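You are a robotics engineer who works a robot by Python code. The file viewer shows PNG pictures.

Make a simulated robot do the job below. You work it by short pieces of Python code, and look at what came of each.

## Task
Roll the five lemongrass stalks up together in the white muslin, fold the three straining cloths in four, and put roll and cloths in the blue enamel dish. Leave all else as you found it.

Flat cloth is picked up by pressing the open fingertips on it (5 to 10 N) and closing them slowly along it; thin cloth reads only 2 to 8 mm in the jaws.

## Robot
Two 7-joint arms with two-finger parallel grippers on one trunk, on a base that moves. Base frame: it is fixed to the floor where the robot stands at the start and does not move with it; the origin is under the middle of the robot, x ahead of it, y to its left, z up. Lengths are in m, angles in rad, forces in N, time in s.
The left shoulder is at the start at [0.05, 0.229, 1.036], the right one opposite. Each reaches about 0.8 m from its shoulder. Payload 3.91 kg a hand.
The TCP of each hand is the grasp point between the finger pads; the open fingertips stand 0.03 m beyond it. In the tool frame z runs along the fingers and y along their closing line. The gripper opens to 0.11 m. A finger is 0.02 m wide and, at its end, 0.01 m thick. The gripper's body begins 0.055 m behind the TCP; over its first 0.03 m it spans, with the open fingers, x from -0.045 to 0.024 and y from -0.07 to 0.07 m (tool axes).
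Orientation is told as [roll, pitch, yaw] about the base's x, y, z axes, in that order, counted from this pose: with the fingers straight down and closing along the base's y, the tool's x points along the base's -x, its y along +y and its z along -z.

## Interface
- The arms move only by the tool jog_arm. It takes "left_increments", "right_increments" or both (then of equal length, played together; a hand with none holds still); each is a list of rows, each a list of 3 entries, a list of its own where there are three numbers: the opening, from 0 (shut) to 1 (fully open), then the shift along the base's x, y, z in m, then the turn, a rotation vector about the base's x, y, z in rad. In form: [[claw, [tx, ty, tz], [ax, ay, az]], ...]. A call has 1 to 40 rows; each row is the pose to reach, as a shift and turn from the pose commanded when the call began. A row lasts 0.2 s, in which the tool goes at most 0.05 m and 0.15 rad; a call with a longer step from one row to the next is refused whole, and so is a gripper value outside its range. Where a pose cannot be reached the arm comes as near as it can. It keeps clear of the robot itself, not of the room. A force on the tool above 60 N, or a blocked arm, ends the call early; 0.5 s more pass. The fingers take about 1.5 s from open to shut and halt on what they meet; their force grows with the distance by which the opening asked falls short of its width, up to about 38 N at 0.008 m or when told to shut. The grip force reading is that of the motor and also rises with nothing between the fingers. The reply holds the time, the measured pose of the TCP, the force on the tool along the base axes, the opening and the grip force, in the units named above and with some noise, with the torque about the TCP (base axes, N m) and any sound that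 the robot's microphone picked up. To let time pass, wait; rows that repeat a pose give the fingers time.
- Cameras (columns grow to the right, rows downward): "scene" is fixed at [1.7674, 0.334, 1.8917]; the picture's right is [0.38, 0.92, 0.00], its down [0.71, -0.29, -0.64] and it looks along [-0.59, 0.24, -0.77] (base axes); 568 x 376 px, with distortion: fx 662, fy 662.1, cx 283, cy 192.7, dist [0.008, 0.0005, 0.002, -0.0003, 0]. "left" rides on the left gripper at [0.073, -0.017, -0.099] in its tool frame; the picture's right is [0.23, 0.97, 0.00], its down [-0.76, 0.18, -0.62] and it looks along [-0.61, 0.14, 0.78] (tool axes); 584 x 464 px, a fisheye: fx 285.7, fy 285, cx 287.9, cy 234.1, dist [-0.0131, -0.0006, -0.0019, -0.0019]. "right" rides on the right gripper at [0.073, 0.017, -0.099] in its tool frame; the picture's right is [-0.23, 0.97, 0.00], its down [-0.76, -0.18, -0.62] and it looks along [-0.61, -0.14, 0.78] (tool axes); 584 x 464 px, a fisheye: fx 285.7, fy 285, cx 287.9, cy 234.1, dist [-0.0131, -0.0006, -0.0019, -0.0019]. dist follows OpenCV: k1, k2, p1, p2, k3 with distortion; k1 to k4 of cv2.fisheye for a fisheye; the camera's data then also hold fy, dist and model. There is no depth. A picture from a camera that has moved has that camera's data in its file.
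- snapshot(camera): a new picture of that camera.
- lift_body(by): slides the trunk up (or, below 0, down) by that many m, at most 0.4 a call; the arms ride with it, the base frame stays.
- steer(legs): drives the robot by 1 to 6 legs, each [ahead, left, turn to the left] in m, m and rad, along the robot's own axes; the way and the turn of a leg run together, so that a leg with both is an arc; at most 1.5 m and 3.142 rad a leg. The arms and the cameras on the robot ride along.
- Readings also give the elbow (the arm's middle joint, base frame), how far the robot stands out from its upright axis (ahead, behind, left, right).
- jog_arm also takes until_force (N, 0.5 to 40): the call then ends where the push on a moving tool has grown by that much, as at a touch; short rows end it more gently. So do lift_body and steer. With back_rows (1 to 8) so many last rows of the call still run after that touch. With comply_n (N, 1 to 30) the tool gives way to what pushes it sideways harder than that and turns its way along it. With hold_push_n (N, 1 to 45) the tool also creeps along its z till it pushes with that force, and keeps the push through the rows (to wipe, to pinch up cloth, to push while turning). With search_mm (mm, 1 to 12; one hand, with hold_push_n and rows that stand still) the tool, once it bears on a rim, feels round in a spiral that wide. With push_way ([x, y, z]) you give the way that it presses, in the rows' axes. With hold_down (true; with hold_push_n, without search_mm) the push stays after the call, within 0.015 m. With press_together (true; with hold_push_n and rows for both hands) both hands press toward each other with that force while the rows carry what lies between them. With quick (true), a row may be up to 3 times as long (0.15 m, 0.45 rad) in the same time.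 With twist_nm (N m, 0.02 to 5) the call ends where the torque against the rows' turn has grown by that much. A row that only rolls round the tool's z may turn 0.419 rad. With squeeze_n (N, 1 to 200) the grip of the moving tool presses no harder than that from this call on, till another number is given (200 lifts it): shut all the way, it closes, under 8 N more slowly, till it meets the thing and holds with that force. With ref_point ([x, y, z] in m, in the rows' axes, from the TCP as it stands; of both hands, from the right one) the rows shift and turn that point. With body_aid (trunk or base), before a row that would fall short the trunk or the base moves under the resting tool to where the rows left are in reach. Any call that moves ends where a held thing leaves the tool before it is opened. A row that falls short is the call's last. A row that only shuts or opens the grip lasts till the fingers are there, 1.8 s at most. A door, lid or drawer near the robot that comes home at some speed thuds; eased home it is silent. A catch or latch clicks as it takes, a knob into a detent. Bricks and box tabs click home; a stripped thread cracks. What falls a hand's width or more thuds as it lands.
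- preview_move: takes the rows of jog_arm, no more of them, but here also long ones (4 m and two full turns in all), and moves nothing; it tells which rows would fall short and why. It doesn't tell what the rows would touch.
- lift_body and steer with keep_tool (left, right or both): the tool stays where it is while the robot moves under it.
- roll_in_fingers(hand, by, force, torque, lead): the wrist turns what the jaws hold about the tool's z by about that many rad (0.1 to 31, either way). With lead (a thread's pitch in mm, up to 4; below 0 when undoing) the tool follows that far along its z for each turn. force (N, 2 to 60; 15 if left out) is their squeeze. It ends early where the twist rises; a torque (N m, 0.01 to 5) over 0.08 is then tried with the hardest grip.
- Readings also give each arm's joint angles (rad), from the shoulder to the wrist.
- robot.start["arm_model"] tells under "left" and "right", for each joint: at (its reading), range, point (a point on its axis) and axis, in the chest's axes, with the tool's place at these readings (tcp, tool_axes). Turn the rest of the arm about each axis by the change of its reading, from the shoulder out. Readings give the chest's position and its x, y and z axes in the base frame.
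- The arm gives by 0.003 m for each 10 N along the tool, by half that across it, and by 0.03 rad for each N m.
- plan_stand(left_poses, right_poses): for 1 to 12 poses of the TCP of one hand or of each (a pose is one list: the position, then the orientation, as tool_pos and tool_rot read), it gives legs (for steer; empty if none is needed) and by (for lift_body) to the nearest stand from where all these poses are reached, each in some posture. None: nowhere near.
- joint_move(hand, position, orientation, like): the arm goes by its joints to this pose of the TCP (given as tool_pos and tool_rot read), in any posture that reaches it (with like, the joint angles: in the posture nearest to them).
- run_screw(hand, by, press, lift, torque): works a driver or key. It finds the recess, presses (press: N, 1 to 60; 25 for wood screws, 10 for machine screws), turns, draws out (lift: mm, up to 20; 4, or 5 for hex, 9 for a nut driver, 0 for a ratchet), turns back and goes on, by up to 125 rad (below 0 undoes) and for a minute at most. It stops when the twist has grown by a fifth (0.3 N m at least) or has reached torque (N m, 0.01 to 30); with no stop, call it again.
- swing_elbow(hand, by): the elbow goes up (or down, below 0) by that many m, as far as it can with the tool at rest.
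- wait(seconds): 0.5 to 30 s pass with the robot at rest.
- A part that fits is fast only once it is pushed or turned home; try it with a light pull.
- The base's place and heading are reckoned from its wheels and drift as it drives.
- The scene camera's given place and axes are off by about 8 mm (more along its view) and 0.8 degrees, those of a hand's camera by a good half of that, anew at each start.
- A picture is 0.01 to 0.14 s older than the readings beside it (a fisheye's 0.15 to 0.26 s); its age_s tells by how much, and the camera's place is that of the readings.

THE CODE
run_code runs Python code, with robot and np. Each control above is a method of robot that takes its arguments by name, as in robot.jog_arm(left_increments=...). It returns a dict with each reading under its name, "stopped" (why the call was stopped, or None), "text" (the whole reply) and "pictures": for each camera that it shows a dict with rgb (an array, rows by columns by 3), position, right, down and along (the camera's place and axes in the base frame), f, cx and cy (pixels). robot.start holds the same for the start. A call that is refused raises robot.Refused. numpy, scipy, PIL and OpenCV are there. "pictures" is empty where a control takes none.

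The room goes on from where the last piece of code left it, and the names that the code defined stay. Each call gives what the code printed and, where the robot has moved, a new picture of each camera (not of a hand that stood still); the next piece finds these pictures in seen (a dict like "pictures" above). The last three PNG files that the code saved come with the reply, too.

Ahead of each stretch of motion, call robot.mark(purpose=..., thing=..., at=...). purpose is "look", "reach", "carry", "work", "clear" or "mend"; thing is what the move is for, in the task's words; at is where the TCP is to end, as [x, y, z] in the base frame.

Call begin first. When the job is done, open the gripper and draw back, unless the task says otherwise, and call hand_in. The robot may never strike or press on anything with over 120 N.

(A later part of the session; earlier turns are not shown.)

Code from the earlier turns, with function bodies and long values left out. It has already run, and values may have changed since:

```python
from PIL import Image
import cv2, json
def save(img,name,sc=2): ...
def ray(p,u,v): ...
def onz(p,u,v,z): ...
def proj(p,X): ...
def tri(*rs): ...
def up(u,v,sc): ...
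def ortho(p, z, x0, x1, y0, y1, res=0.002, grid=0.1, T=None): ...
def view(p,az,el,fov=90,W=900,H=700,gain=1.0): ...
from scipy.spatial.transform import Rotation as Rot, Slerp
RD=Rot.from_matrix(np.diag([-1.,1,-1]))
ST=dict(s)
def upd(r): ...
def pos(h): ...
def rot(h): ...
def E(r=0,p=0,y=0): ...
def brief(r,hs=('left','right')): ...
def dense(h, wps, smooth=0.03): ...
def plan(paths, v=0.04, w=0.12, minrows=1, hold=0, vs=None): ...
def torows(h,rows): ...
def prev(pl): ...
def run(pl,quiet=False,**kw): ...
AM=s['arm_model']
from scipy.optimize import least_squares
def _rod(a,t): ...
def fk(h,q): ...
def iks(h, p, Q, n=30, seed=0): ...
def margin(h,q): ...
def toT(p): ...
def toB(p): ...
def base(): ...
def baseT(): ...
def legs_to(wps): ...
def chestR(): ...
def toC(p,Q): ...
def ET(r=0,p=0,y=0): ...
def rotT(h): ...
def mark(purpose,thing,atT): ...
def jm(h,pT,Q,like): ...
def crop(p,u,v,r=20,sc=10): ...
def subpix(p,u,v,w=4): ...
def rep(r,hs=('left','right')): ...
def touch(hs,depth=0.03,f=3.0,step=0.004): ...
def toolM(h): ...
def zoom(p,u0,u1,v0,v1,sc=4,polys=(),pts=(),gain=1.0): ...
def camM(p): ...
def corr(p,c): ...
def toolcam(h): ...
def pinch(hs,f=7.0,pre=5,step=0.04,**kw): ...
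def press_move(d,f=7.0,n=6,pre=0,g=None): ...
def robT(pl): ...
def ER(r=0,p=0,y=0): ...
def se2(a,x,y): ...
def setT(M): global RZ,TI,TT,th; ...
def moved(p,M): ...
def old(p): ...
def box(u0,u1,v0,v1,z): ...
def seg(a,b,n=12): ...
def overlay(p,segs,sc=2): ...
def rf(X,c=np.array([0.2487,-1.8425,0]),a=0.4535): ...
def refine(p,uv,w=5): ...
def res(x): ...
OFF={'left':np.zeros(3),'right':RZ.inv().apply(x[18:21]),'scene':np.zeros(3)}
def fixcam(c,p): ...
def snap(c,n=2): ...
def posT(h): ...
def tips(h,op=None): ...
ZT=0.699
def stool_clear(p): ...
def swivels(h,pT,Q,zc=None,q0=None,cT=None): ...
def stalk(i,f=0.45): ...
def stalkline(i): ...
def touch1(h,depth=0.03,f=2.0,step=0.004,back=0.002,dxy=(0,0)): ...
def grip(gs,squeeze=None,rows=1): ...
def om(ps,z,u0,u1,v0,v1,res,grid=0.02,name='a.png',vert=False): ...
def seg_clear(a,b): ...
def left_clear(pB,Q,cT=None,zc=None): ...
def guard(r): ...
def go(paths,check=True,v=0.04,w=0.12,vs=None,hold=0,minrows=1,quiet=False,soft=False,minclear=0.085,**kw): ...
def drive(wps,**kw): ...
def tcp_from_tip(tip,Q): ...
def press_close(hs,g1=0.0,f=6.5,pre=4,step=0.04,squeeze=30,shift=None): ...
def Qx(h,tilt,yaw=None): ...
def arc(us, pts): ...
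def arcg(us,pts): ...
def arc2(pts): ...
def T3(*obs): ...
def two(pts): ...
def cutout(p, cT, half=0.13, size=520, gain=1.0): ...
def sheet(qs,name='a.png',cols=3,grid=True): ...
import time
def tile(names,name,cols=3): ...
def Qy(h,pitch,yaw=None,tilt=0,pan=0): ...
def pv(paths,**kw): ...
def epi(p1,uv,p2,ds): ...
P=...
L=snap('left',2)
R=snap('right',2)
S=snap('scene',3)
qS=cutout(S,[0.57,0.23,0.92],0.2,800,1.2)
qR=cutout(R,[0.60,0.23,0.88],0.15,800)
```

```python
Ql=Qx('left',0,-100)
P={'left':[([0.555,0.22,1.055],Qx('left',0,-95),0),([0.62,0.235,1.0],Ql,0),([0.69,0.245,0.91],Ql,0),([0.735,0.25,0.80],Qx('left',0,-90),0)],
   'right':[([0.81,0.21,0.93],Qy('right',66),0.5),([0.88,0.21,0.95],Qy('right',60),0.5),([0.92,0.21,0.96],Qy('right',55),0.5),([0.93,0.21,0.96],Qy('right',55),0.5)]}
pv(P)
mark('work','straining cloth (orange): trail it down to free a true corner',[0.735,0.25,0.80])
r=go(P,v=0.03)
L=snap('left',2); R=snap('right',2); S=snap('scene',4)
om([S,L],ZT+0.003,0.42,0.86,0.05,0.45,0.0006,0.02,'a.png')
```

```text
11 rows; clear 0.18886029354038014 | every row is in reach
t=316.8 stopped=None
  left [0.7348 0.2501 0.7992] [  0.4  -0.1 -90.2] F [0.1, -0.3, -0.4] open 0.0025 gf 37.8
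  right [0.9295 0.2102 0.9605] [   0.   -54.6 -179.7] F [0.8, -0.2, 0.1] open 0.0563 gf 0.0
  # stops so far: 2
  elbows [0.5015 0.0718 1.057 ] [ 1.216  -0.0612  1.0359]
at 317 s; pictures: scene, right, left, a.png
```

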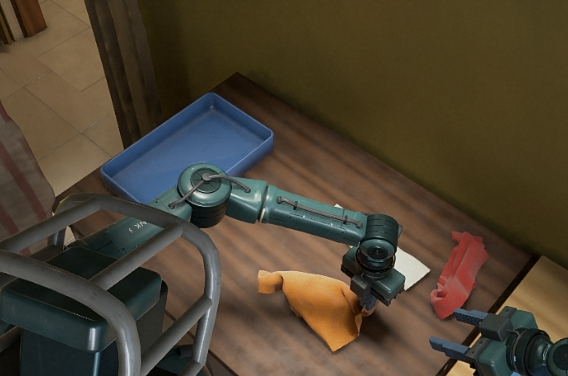

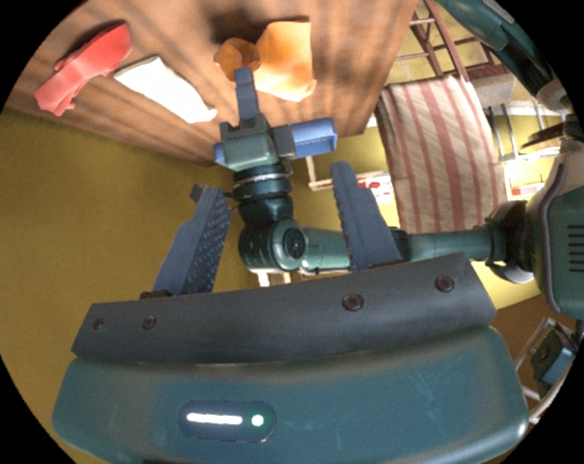

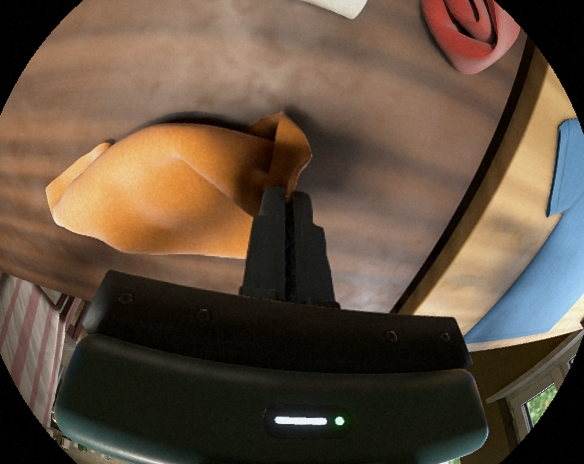

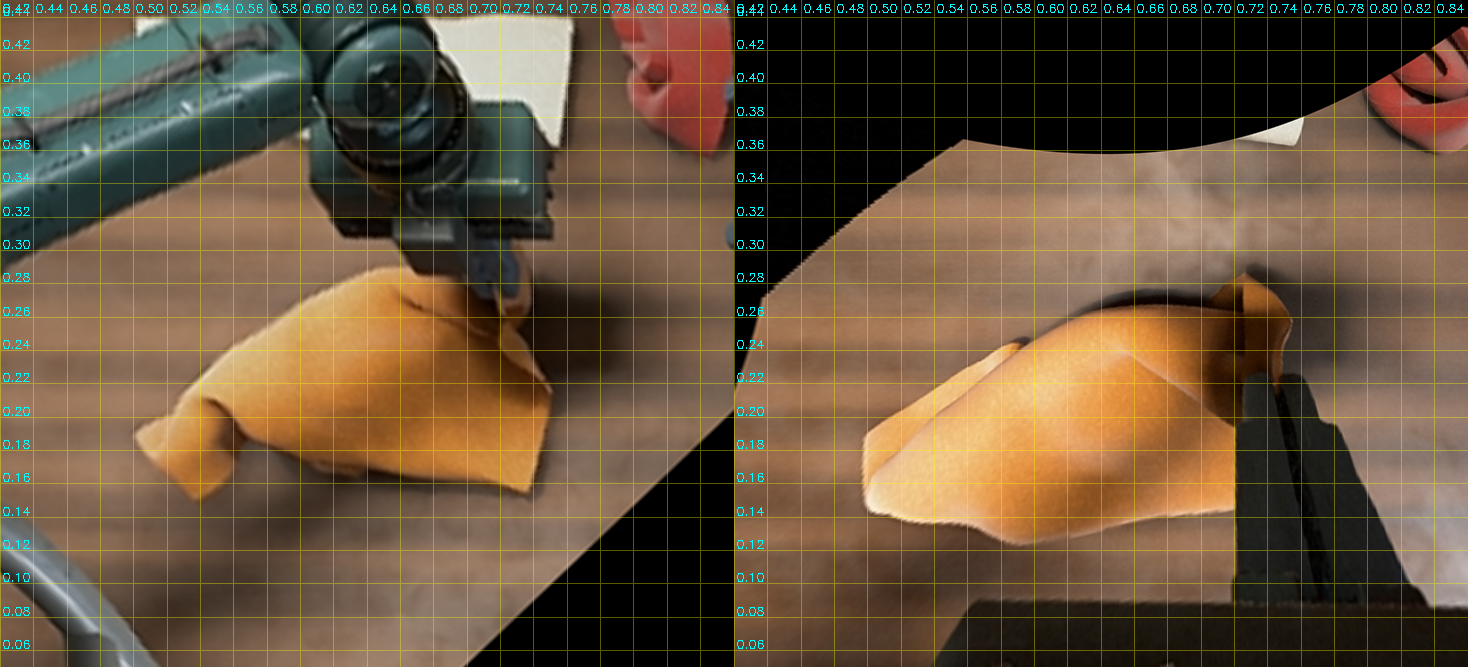

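```python
S=snap('scene',8); R=snap('right',6); L=snap('left',4)
qS=cutout(S,[0.63,0.2,ZT+0.01],0.16,800,1.1); qR=cutout(R,[0.63,0.2,ZT+0.01],0.13,800)
sheet([qS,qR],'b.png',2)
```

```text
at 317 s; pictures: b.png
```

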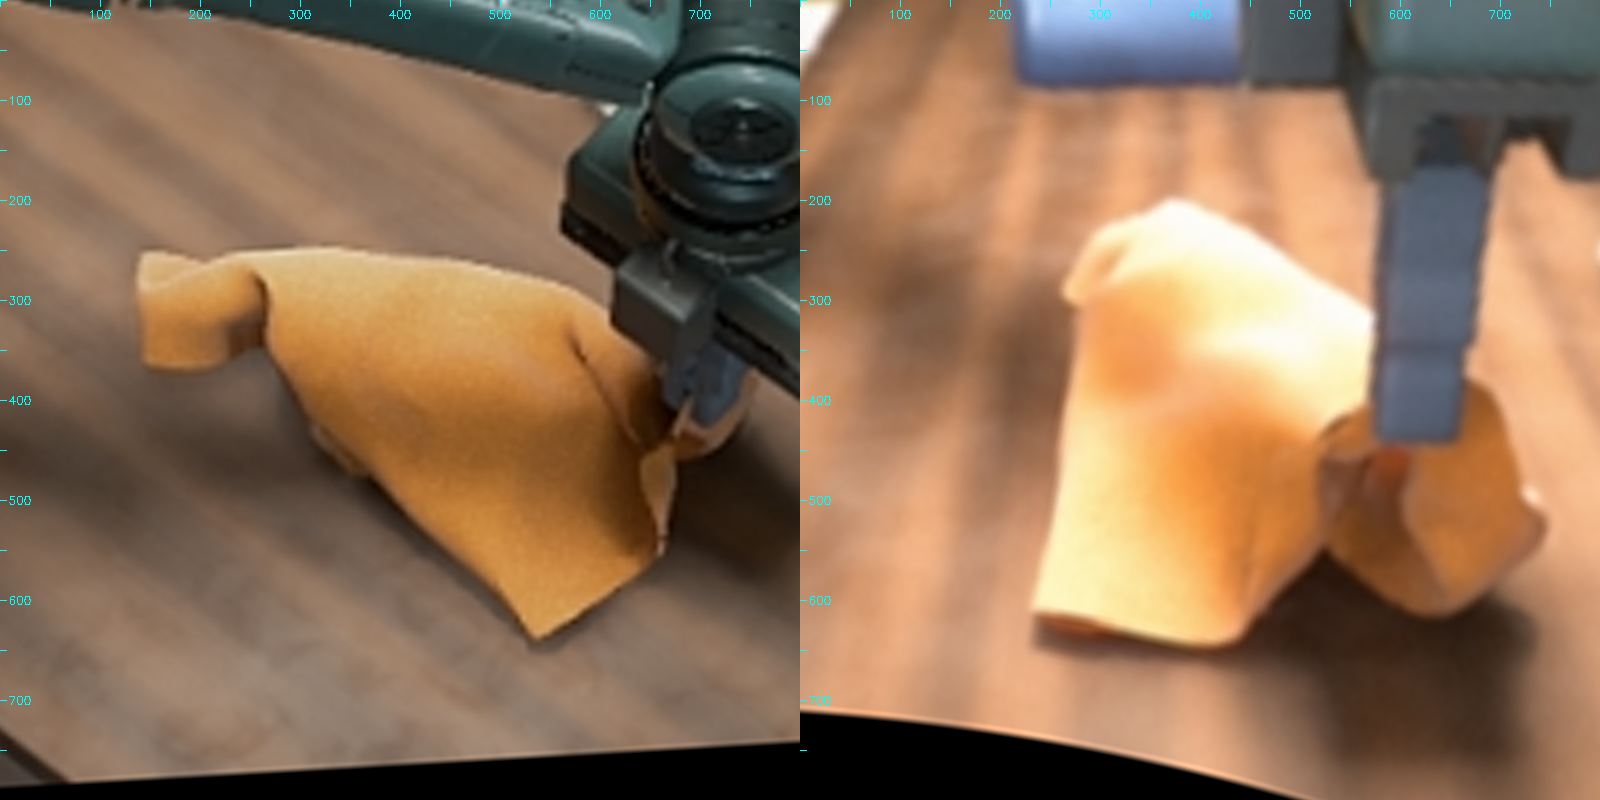

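```python
Image.fromarray(zoom(L,220,340,90,230,7,gain=1.5)).save('a.png')
qR2=cutout(R,[0.74,0.26,ZT+0.03],0.07,700,1.2); qS2=cutout(S,[0.74,0.26,ZT+0.03],0.07,700,1.3)
sheet([qS2,qR2],'b.png',2)
print(T3((L,285,112),(qR,745,520)),T3((L,311,155),(qR,640,615)),T3((L,285,112),(qR,700,410)),T3((L,248,128),(qR,745,520)),T3((L,248,128),(qR,735,490)))
```

```text
(array([0.7263, 0.2904, 0.7266]), array([0.0018, 0.0018])) (array([0.7509, 0.2601, 0.7144]), array([0.0027, 0.0027])) (array([0.7213, 0.2868, 0.7537]), array([0.0122, 0.0122])) (array([0.7109, 0.2845, 0.7223]), array([0.0091, 0.0091])) (array([0.7098, 0.284 , 0.7295]), array([0.006, 0.006]))
at 317 s; pictures: a.png, b.png
```

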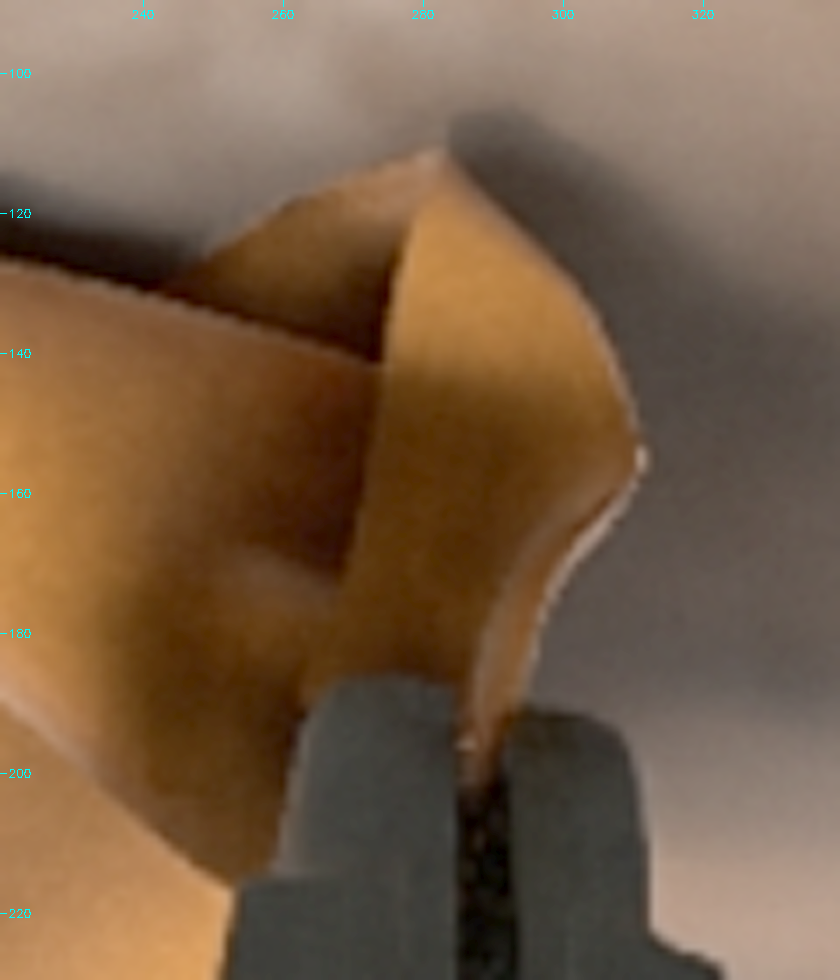

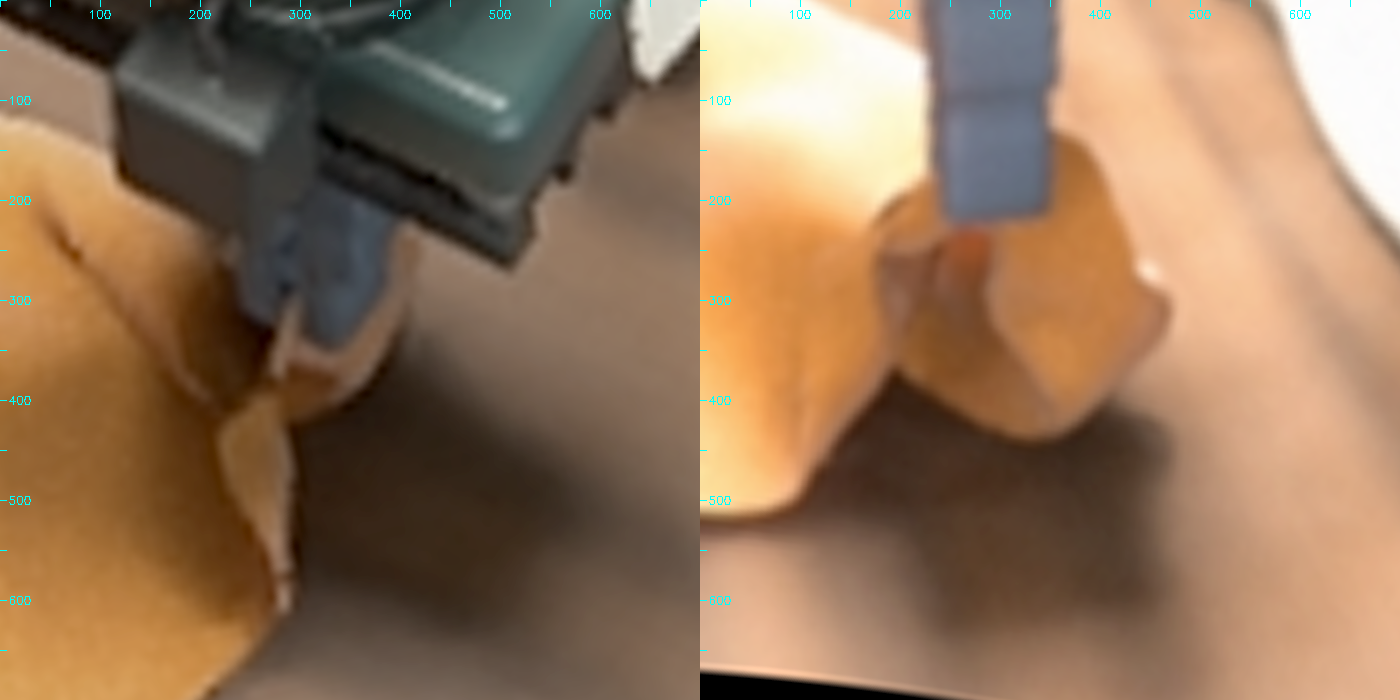

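```python
P={'left':[([0.68,0.245,0.95],Qx('left',0,-75),0),([0.60,0.25,1.10],Qx('left',0,-45),0),([0.575,0.25,1.115],Qx('left',0,25),0),([0.56,0.25,1.115],Qx('left',0,95),0),([0.56,0.25,1.115],Qx('left',0,160),0)],
   'right':[([0.92,0.21,0.96],Qy('right',58),0.5),([0.89,0.20,0.96],Qy('right',62),0.5),([0.83,0.19,0.96],Qy('right',68,pan=-7),0.45),([0.78,0.18,0.96],Qy('right',72,pan=-14),0.4),([0.745,0.18,0.96],Qy('right',75,pan=-20),0.4)]}
pv(P,v=0.035,w=0.14)
mark('mend','straining cloth (orange): hang it again, open side to the right hand',[0.56,0.25,1.115])
r=go(P,v=0.035,w=0.14,hold=1)
time.sleep(2.5)
def look3(c,hS=0.2,hR=0.15,box=(150,410,10,240),cR=None):
    global L,R,S,qS,qR
    L=snap('left',2); R=snap('right',2); S=snap('scene',3)
    qS=cutout(S,c,hS,800,1.2); qR=cutout(R,c if cR is None else cR,hR,800)
    sheet([qS,qR],'b.png',2)
    Image.fromarray(zoom(L,*box,4,gain=1.1)).save('a.png')
look3([0.57,0.25,0.93])
```

```text
37 rows; clear 0.22487166537942502 | left hand would fall short: row 28, 29, 30, 31, 32, 33, 34, 35, 36, 37 (row 28: joint 6, 7 at its end (1 is at the shoulder); short by 0.002 m and 2.443 rad; another posture of the arm reaches the last pose; with body_aid the robot looks for a place from which the rows are in reach)
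NOT RUN: left hand would fall short: row 28, 29, 30, 31, 32, 33, 34, 35, 36, 37, 38 (row 28: joint 6, 7 at its end (1 is at the shoulder); short by 0.002 m and 2.443 rad; another posture of the arm reaches the last pose; with body_aid the robot looks for a place from which the rows are in reach)
Traceback (most recent call last):
  File "code107", line 6, in <module>
    r=go(P,v=0.035,w=0.14,hold=1)
  File "code56", line 32, in go
    print('NOT RUN:',t); raise RuntimeError('preview')
                         ^^^^^^^^^^^^^^^^^^^^^^^^^^^^^
RuntimeError: preview
at 317 s; pictures: scene
```

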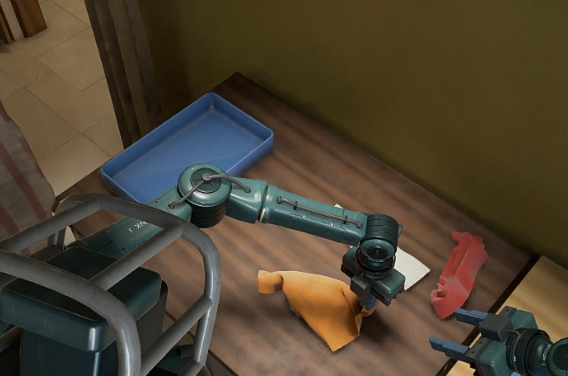

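```python
print(ST['left_joint angles'])
def track(h,poses,q0=None,zc=None):
    C=chestR();c=np.array(ST['chest position'],float)
    if zc: c[2]=zc
    m=AM[h]; q=np.array(ST[h+'_joint angles']) if q0 is None else q0
    for pT,Q,lab in poses:
        p=C.inv().apply(toB(np.array(pT)+OFF[h])-c);Rg=(C.inv()*Q*RD).as_matrix(); qp=q.copy()
        def res(q):
            a,R_,_=fk(h,q); return np.r_[(a-p)*100,Rot.from_matrix(R_@Rg.T).as_rotvec()*30,(q-qp)*0.05]
        r=least_squares(res,np.clip(q,m['rg'][:,0]+1e-3,m['rg'][:,1]-1e-3),bounds=(m['rg'][:,0],m['rg'][:,1]),max_nfev=80);q=r.x
        el=toT(C.apply(fk(h,q)[2][3])+c)
        print(lab,q.round(2),'err %.1f'%np.linalg.norm(r.fun[:6]),'elbow',el.round(2))
    return q
q=track('left',[([0.68,0.245,0.95],Qx('left',0,-90),'a')]+[([0.56,0.25,1.115],Qx('left',0,y),y) for y in range(-90,200,30)])
q=track('left',[([0.68,0.245,0.95],Qx('left',0,-90),'a')]+[([0.56,0.25,1.115],Qx('left',0,y),y) for y in range(-90,-250,-30)])
```

```text
[1.471, 0.077, -1.77, 1.054, 1.592, -1.337, -2.164]
a [ 1.73  0.27 -1.66  1.27  1.73 -1.57 -2.16] err 0.0 elbow [0.44 0.06 1.14]
-90 [ 1.98  0.46 -1.56  1.14  1.83 -1.89 -2.42] err 0.0 elbow [0.39 0.03 1.21]
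-60 [ 2.    0.46 -1.6   1.14  1.86 -1.87 -1.9 ] err 0.0 elbow [0.39 0.02 1.21]
-30 [ 2.02  0.46 -1.64  1.14  1.89 -1.85 -1.38] err 0.0 elbow [0.39 0.02 1.22]
0 [ 2.05  0.46 -1.69  1.14  1.92 -1.83 -0.87] err 0.0 elbow [0.39 0.02 1.22]
30 [ 2.07  0.45 -1.74  1.14  1.96 -1.81 -0.35] err 0.0 elbow [0.39 0.02 1.23]
60 [ 2.1   0.45 -1.79  1.14  2.   -1.78  0.16] err 0.0 elbow [0.39 0.01 1.23]
90 [ 2.13  0.44 -1.85  1.14  2.04 -1.76  0.67] err 0.0 elbow [0.39 0.01 1.24]
120 [ 2.17  0.43 -1.91  1.14  2.09 -1.73  1.18] err 0.0 elbow [0.39 0.01 1.25]
150 [ 2.2   0.42 -1.98  1.14  2.14 -1.7   1.68] err 0.0 elbow [0.4  0.   1.26]
180 [ 2.24  0.4  -2.06  1.14  2.2  -1.67  2.19] err 0.0 elbow [ 0.4  -0.    1.26]
a [ 1.73  0.27 -1.66  1.27  1.73 -1.57 -2.16] err 0.0 elbow [0.44 0.06 1.14]
-90 [ 1.98  0.46 -1.56  1.14  1.83 -1.89 -2.42] err 0.0 elbow [0.39 0.03 1.21]
-120 [ 1.96  0.46 -1.53  1.14  1.81 -1.91 -2.94] err 0.0 elbow [0.39 0.03 1.2 ]
-150 [ 1.77  0.52 -1.21  1.48  1.68 -2.01 -3.  ] err 8.2 elbow [0.37 0.03 1.15]
-180 [ 1.72  0.53 -1.13  1.78  1.74 -2.01 -3.  ] err 18.5 elbow [0.37 0.03 1.14]
-210 [ 1.7   0.48 -1.07  2.05  1.82 -2.01 -3.  ] err 28.7 elbow [0.38 0.04 1.14]
-240 [ 1.72  0.36 -1.    2.37  1.94 -2.01 -3.  ] err 38.1 elbow [0.41 0.05 1.15]
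at 317 s; pictures: none, as the robot has not moved
```

```python
_torows=torows
def torows(h,rw):
    rows=_torows(h,rw); prev=np.zeros(3)
    for r_ in rows:
        a=np.array(r_[2]); n=np.linalg.norm(a)
        if n>1e-6:
            b=a-a/n*2*np.pi
            if np.linalg.norm(b-prev)<np.linalg.norm(a-prev): a=b
        r_[2]=[float(x) for x in a]; prev=a
    return rows
pv(P,v=0.035,w=0.14)
mark('mend','straining cloth (orange): hang it again, open side to the right hand',[0.56,0.25,1.115])
r=go(P,v=0.035,w=0.14,hold=1)
time.sleep(2.5)
def look3(c,hS=0.2,hR=0.15,box=(150,410,10,240),cR=None):
    global L,R,S,qS,qR
    L=snap('left',2); R=snap('right',2); S=snap('scene',3)
    qS=cutout(S,c,hS,800,1.2); qR=cutout(R,c if cR is None else cR,hR,800)
    sheet([qS,qR],'b.png',2)
    Image.fromarray(zoom(L,*box,4,gain=1.1)).save('a.png')
look3([0.57,0.25,0.93])
```

```text
37 rows; clear 0.22487166537942502 | every row is in reach
t=324.6 stopped=None
  left [0.56   0.2499 1.1148] [ -0.4   0.1 160.1] F [0.3, -0.3, -0.9] open 0.0028 gf 37.9
  right [0.7445 0.18   0.9592] [  1.2 -75.  158.9] F [0.8, 0.3, 0.0] open 0.0445 gf 0.2
  # stops so far: 2
  elbows [0.3939 0.0021 1.253 ] [ 1.186  -0.0268  1.0282]
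at 327 s; pictures: scene, right, left, b.png, a.png
```

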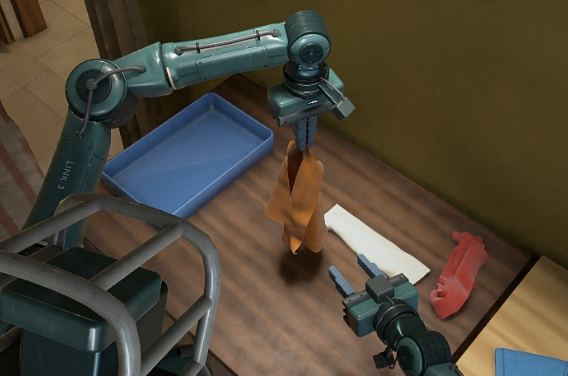

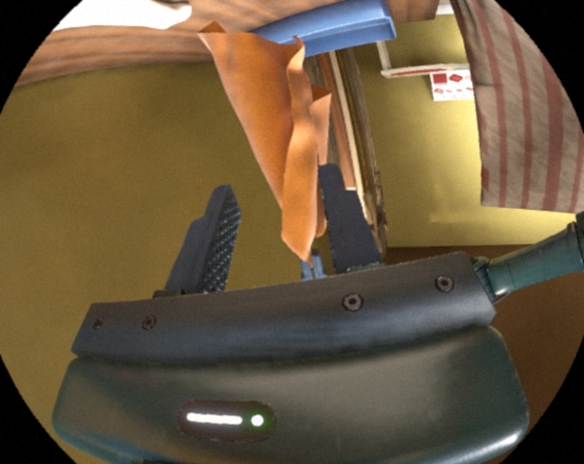

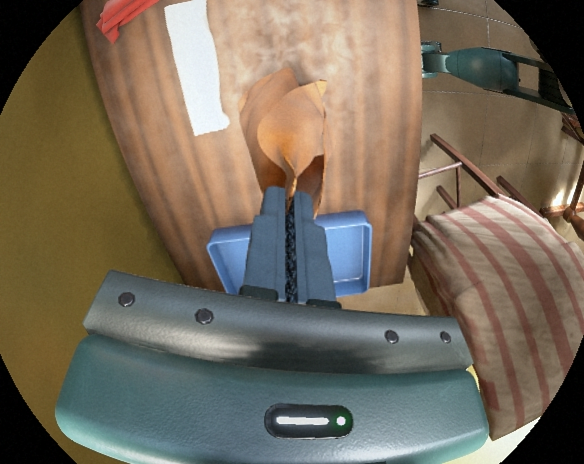

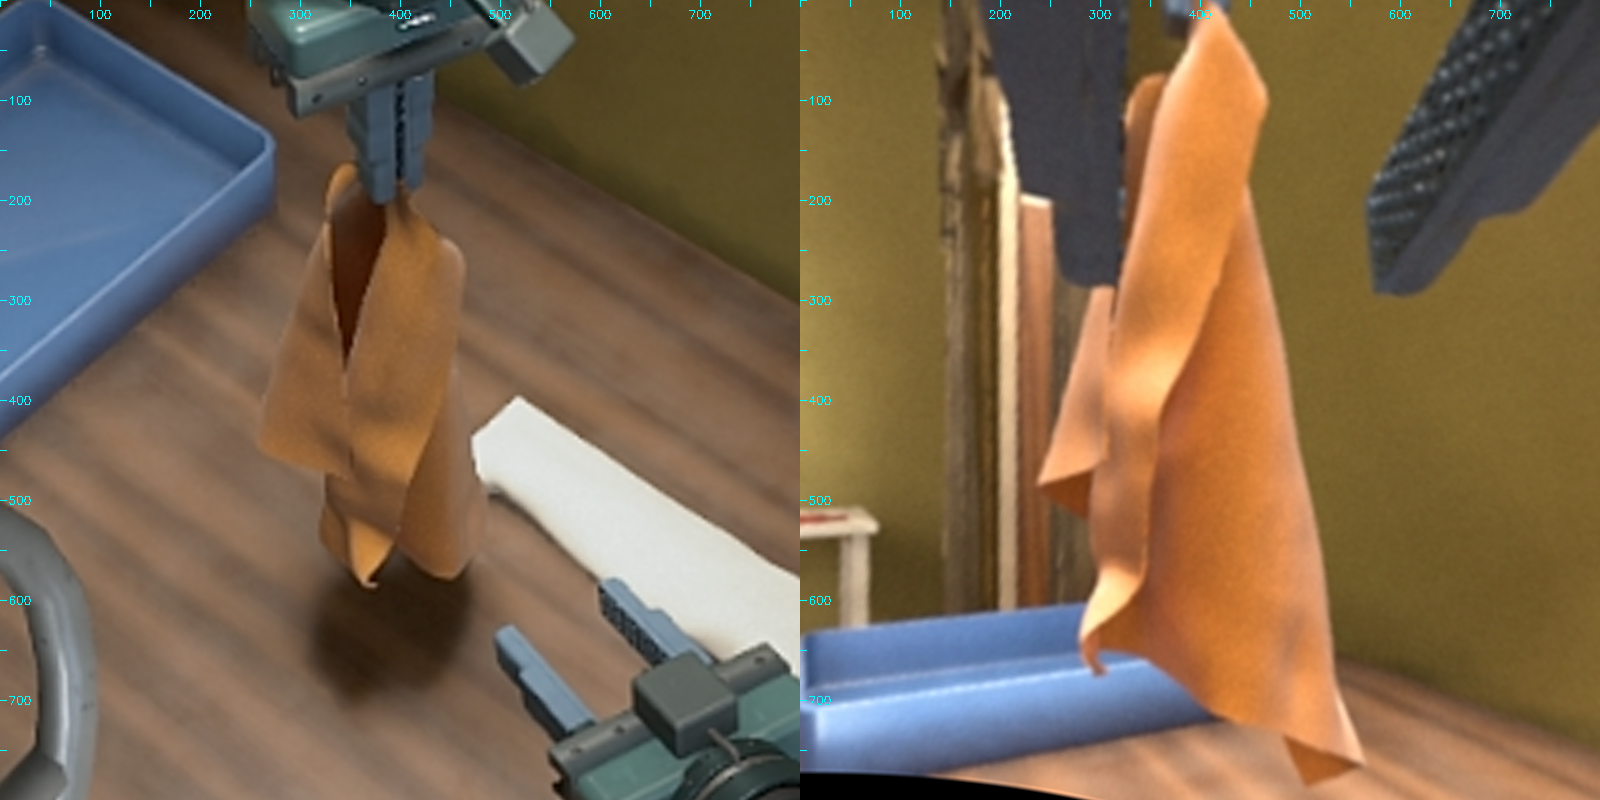

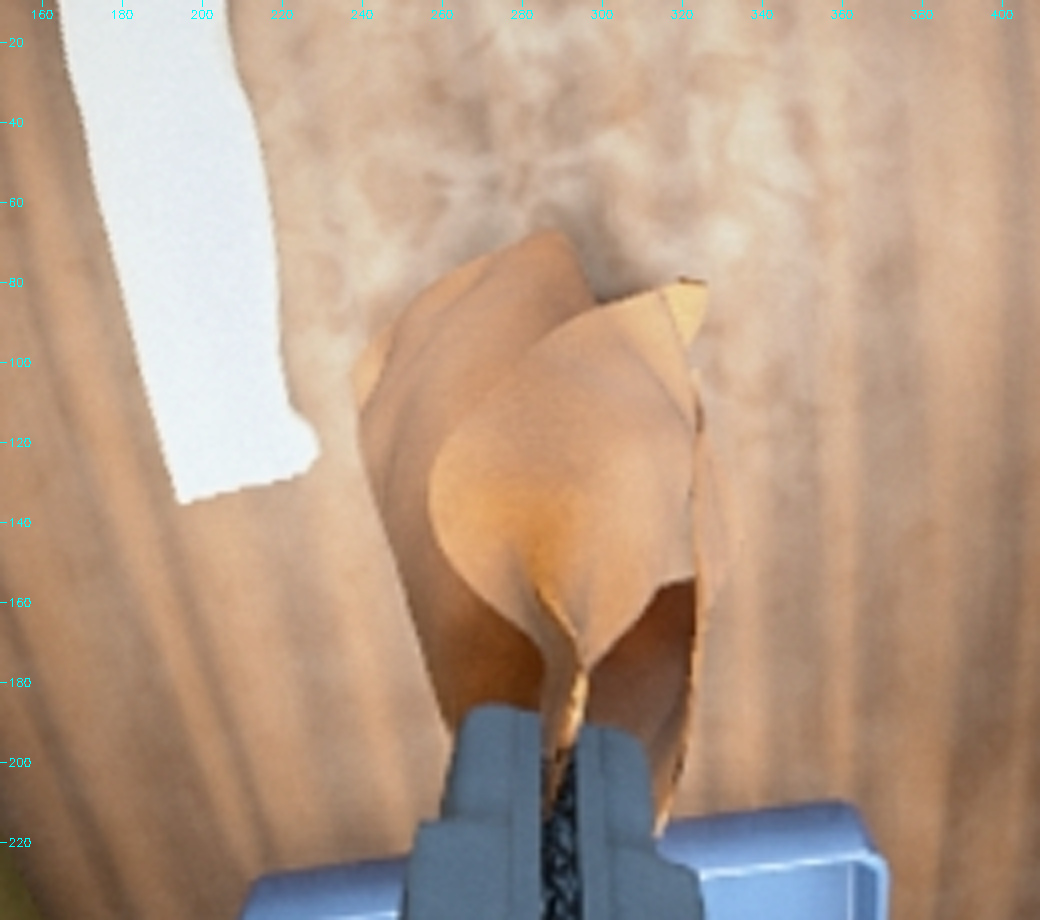

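```python
def match(p1,uv,p2,poly,ds=np.arange(0.05,1.6,0.001),zr=(0.69,1.3)):
    o,d=ray(p1,*uv); X=o+ds[:,None]*d; X=X[(X[:,2]>zr[0])&(X[:,2]<zr[1])]; q=proj(p2,X)
    poly=np.array(poly,float); pp=np.vstack([a+(b-a)*np.linspace(0,1,60)[:,None] for a,b in zip(poly[:-1],poly[1:])])
    D=np.linalg.norm(q[:,None]-pp[None],axis=2); i,j=np.unravel_index(np.nanargmin(D),D.shape)
    return toT(X[i]),pp[j].round(),round(float(D[i,j]),1)
eL=[(312,225),(318,205),(322,180),(324,150),(324,120),(323,98)]
for uv in [(340,165),(328,190),(327,220),(333,280),(340,330),(346,380),(349,430),(351,475)]: print(uv,match(qS,uv,L,eL))
print('B via R',T3((qS,351,475),(qR,305,465)), 'bulge',T3((qS,260,445),(qR,238,485)))
print('D',T3((qS,375,585),(qR,302,672)),T3((L,319,79),(qR,302,672)),T3((L,326,80),(qR,280,640)))
eF=[(297,176),(312,157),(322,152),(322,120),(316,82)]
for uv in [(388,210),(380,250),(365,310),(350,370)]: print('flap',uv,match(qS,uv,L,eF))
print('A',T3((qS,463,262),(qR,468,100)),T3((L,257,130),(qR,468,100)))
Image.fromarray(cutout(S,[0.57,0.23,0.97],0.11,900,1.3)['rgb']).save('a.png')
```

```text
(340, 165) (array([0.5439, 0.2387, 1.0884]), array([312., 225.]), 8.8)
(328, 190) (array([0.5375, 0.237 , 1.0691]), array([313., 223.]), 0.2)
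(327, 220) (array([0.5404, 0.2326, 1.0545]), array([318., 206.]), 0.2)
(333, 280) (array([0.5494, 0.2258, 1.0253]), array([322., 174.]), 0.2)
(340, 330) (array([0.5572, 0.2213, 0.9992]), array([324., 151.]), 0.3)
(346, 380) (array([0.5639, 0.2174, 0.9708]), array([324., 132.]), 0.2)
(349, 430) (array([0.5688, 0.2133, 0.94  ]), array([324., 118.]), 0.1)
(351, 475) (array([0.5724, 0.2101, 0.9097]), array([323., 108.]), 0.1)
B via R (array([0.5705, 0.2124, 0.9061]), array([0.0002, 0.0002])) bulge (array([0.5178, 0.2017, 0.8967]), array([0.0004, 0.0004]))
D (array([0.5935, 0.2038, 0.841 ]), array([0.0004, 0.0004])) (array([0.5961, 0.2045, 0.8416]), array([0.0012, 0.0012])) (array([0.5955, 0.1972, 0.8523]), array([0.0009, 0.0009]))
flap (388, 210) (array([0.5693, 0.2426, 1.0733]), array([297., 176.]), 6.8)
flap (380, 250) (array([0.568 , 0.2382, 1.0492]), array([305., 166.]), 0.3)
flap (365, 310) (array([0.5711, 0.2239, 1.0219]), array([322., 145.]), 0.1)
flap (350, 370) (array([0.5646, 0.2196, 0.9769]), array([322., 134.]), 0.3)
A (array([0.5952, 0.2654, 1.0379]), array([0.0002, 0.0002])) (array([0.5932, 0.2659, 1.0387]), array([0.0005, 0.0005]))
at 327 s; pictures: a.png
```

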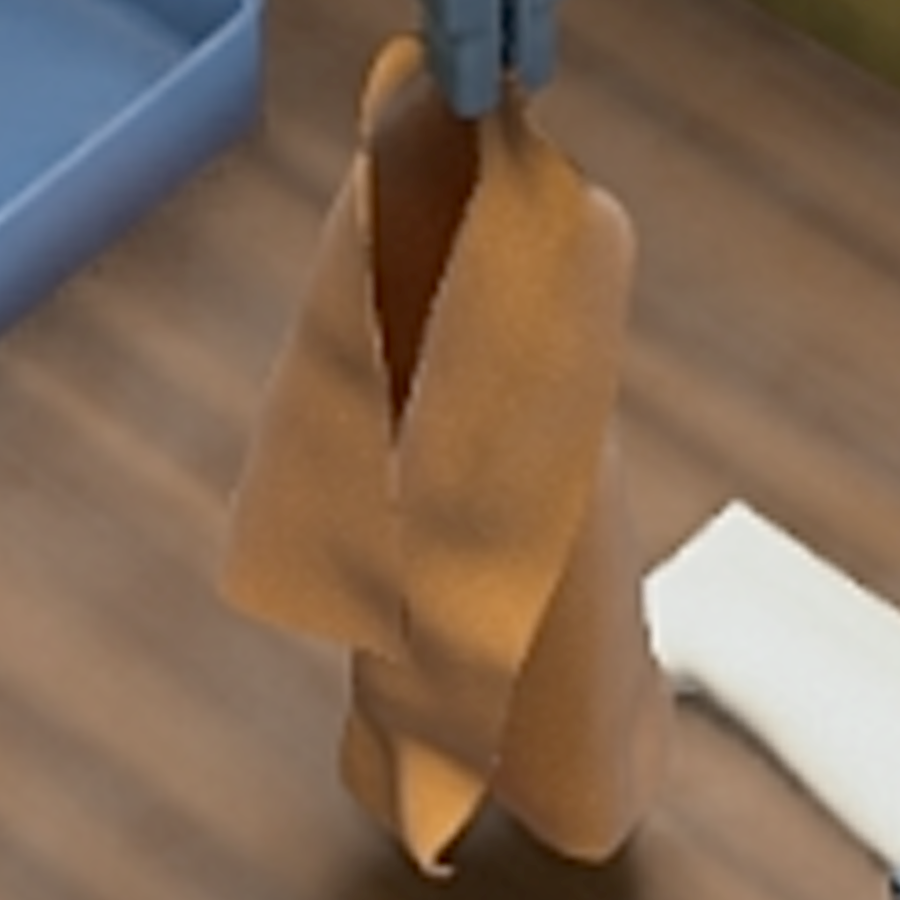

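```python
Qr=Qy('right',80,pan=-30)
def tipgo(tip,Q,g=None): return (tcp_from_tip(tip,Q),Q,g)
mark('reach','straining cloth (orange): edge to the second corner',tcp_from_tip([0.53,0.229,1.037],Qr))
P={'right':[tipgo([0.63,0.172,1.045],Qr,0.27),tipgo([0.585,0.198,1.046],Qr,0.25)]}
r=go(P,v=0.03,hold=1)
look3([0.57,0.23,1.0],0.13,0.07,cR=[0.55,0.225,1.03])
```

```text
t=329.5 stopped=None
  right [0.6109 0.1836 1.0511] [ -1.3 -80.1 151.3] F [0.8, -0.4, 0.3] open 0.0263 gf 0.0
  # stops so far: 2
  elbows [0.3954 0.0027 1.253 ] [1.052  0.0367 0.9701]
at 329 s; pictures: scene, right, b.png, a.png
```

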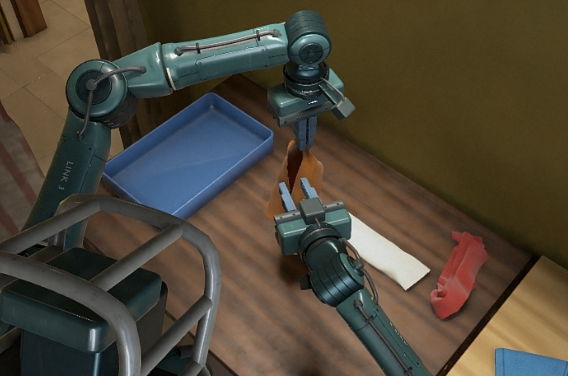

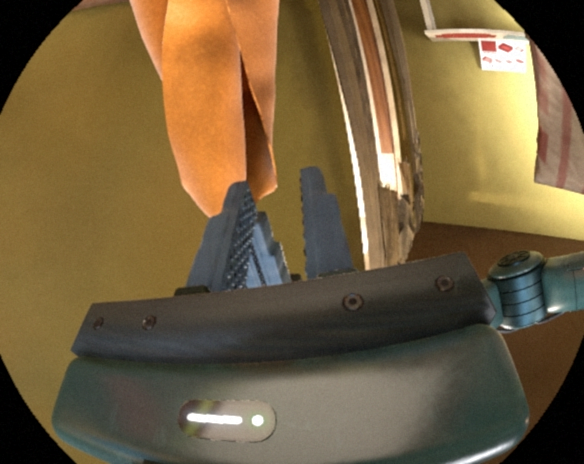

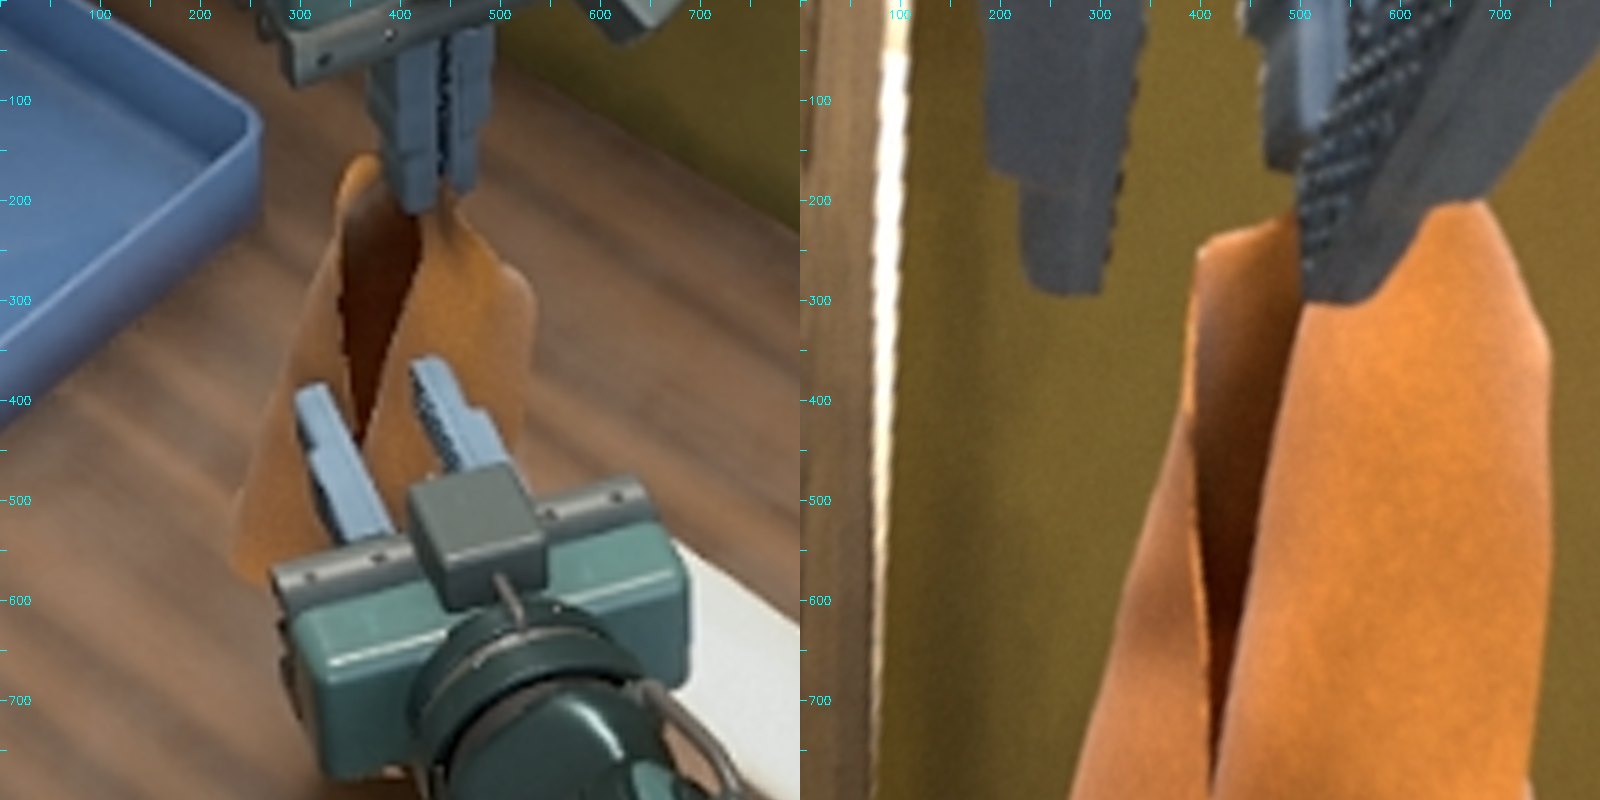

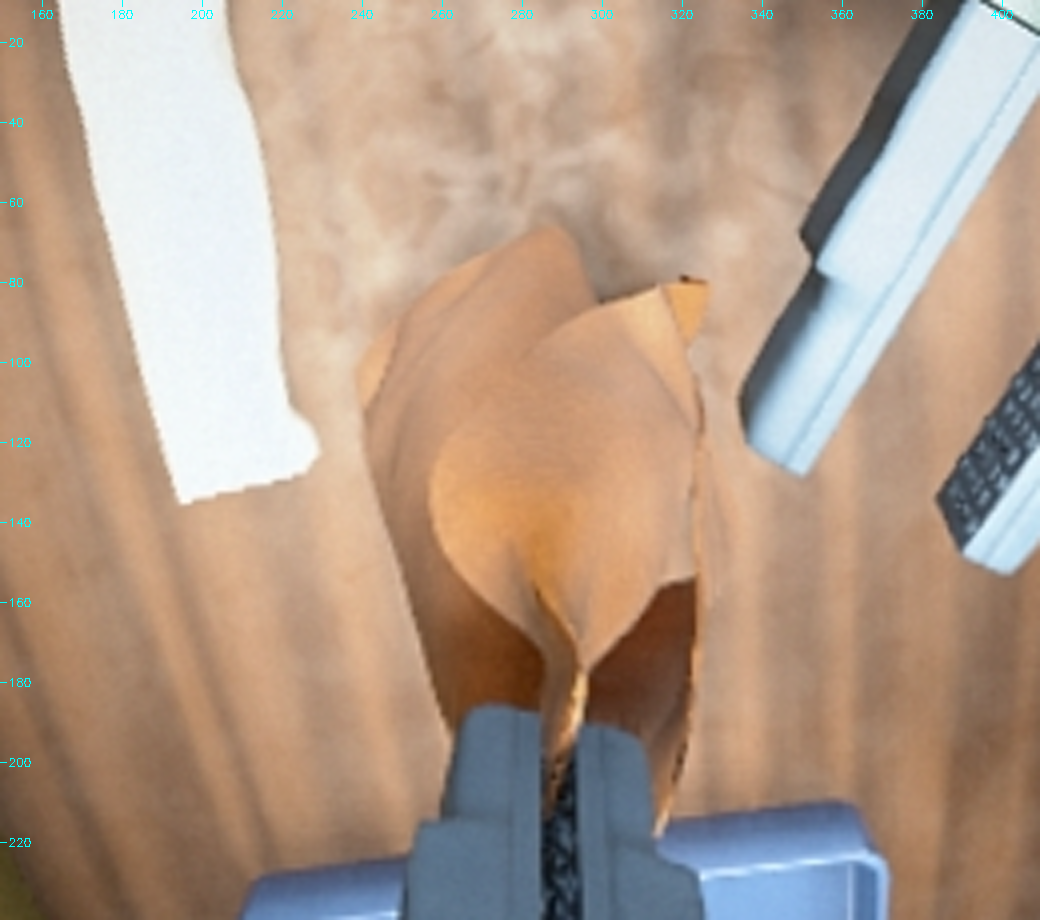

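```python
def tipbox(tipT,Q,op):
    M=(Q*RD).as_matrix(); c=toB(np.array(tipT,float)); out=[]
    for s in(-1,1):
        out.append(np.array([c+M[:,0]*x+M[:,1]*s*(op/2+y) for x,y in((-.01,0),(.01,0),(.01,.01),(-.01,.01))]))
    return out
def over(q,polys,col=(255,0,255)):
    q=dict(q); im=q['rgb'].copy()
    for P_ in polys: cv2.polylines(im,[proj(q,P_).round().astype(np.int32)],True,col,1)
    q['rgb']=im; return q
tgt=[0.533,0.2265,1.04]
bx=tipbox(tgt,Qr,0.0263)
cur=tips('right')
sheet([over(over(qS,bx),cur,(0,255,0)),over(over(qR,bx),cur,(0,255,0))],'b.png',2)
Image.fromarray(zoom(L,230,430,60,260,5,polys=bx+cur)).save('a.png')
eR=[(398,260),(390,380),(397,520),(408,650),(415,790)]
for uv in [(320,195),(322,180),(324,150)]: print(uv,match(L,uv,qR,eR,zr=(0.9,1.09)))
```

```text
(320, 195) (array([0.542 , 0.2296, 1.0432]), array([393., 339.]), 0.6)
(322, 180) (array([0.546 , 0.2264, 1.0286]), array([392., 411.]), 1.3)
(324, 150) (array([0.5566, 0.2205, 0.9956]), array([404., 599.]), 0.9)
at 329 s; pictures: b.png, a.png
```

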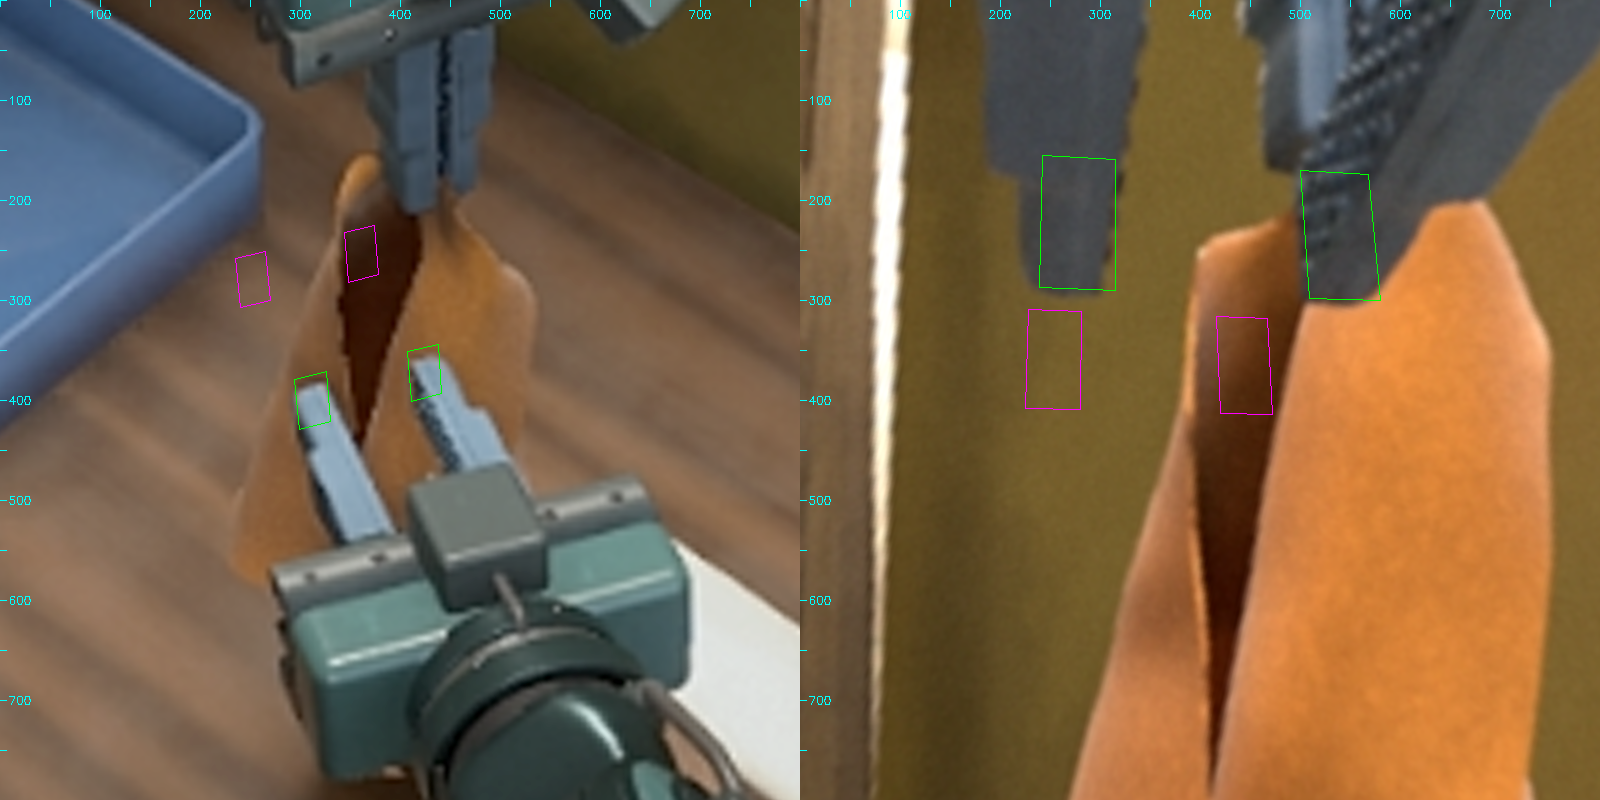

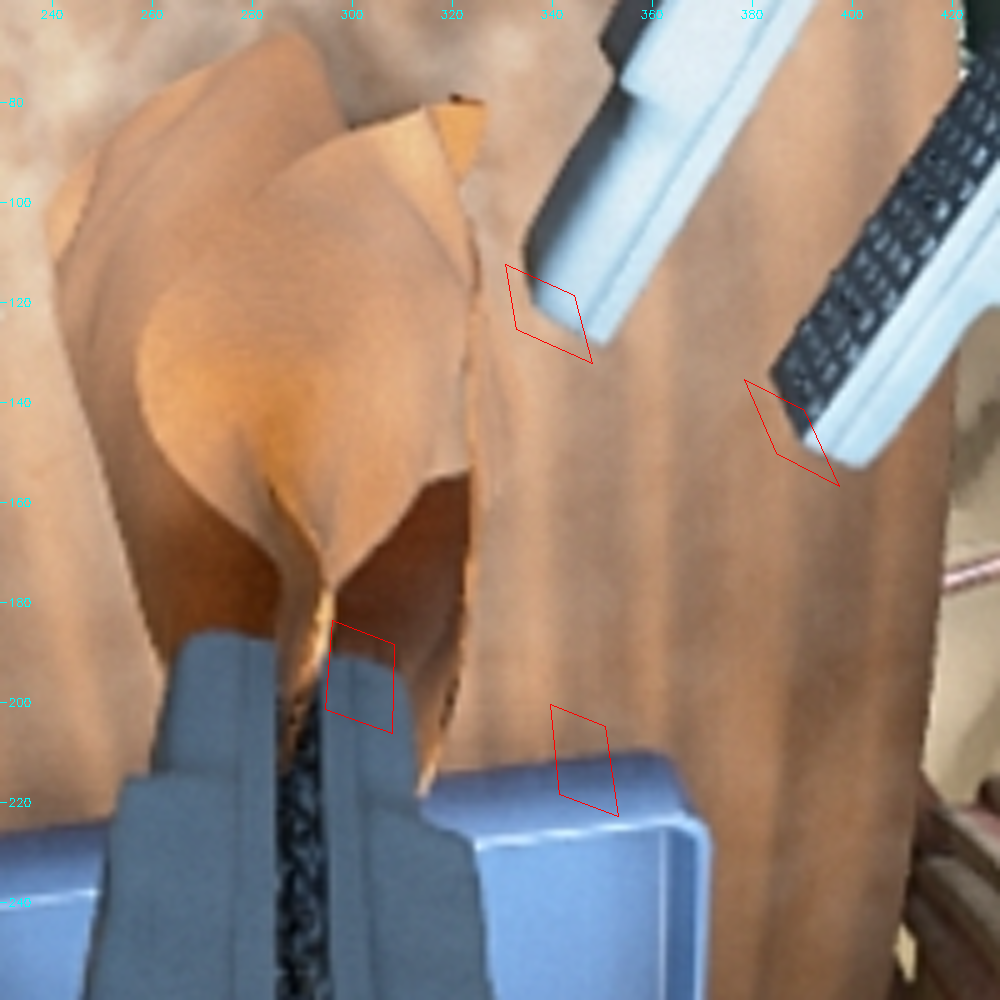

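```python
P={'right':[tipgo([0.555,0.2135,1.044],Qr,0.25),tipgo([0.529,0.228,1.04],Qr,0.25)]}
r=go(P,v=0.018,quiet=True)
P={'right':[tipgo([0.532,0.222,0.99],Qr,0.22),tipgo([0.536,0.209,0.945],Qr,0.2)]}
r=go(P,v=0.018,hold=1)
time.sleep(1.0)
look3([0.56,0.22,0.95],0.14,0.08,cR=[0.55,0.215,0.93],box=(200,440,20,260))
```

```text
t=333.5 stopped=None
  right [0.5613 0.1934 0.9499] [ -2.4 -80.1 152.5] F [0.8, -0.1, 0.1] open 0.0235 gf 0.1
  # stops so far: 2
  elbows [0.3954 0.0027 1.253 ] [1.0083 0.0138 0.911 ]
at 334 s; pictures: scene, right, b.png, a.png
```

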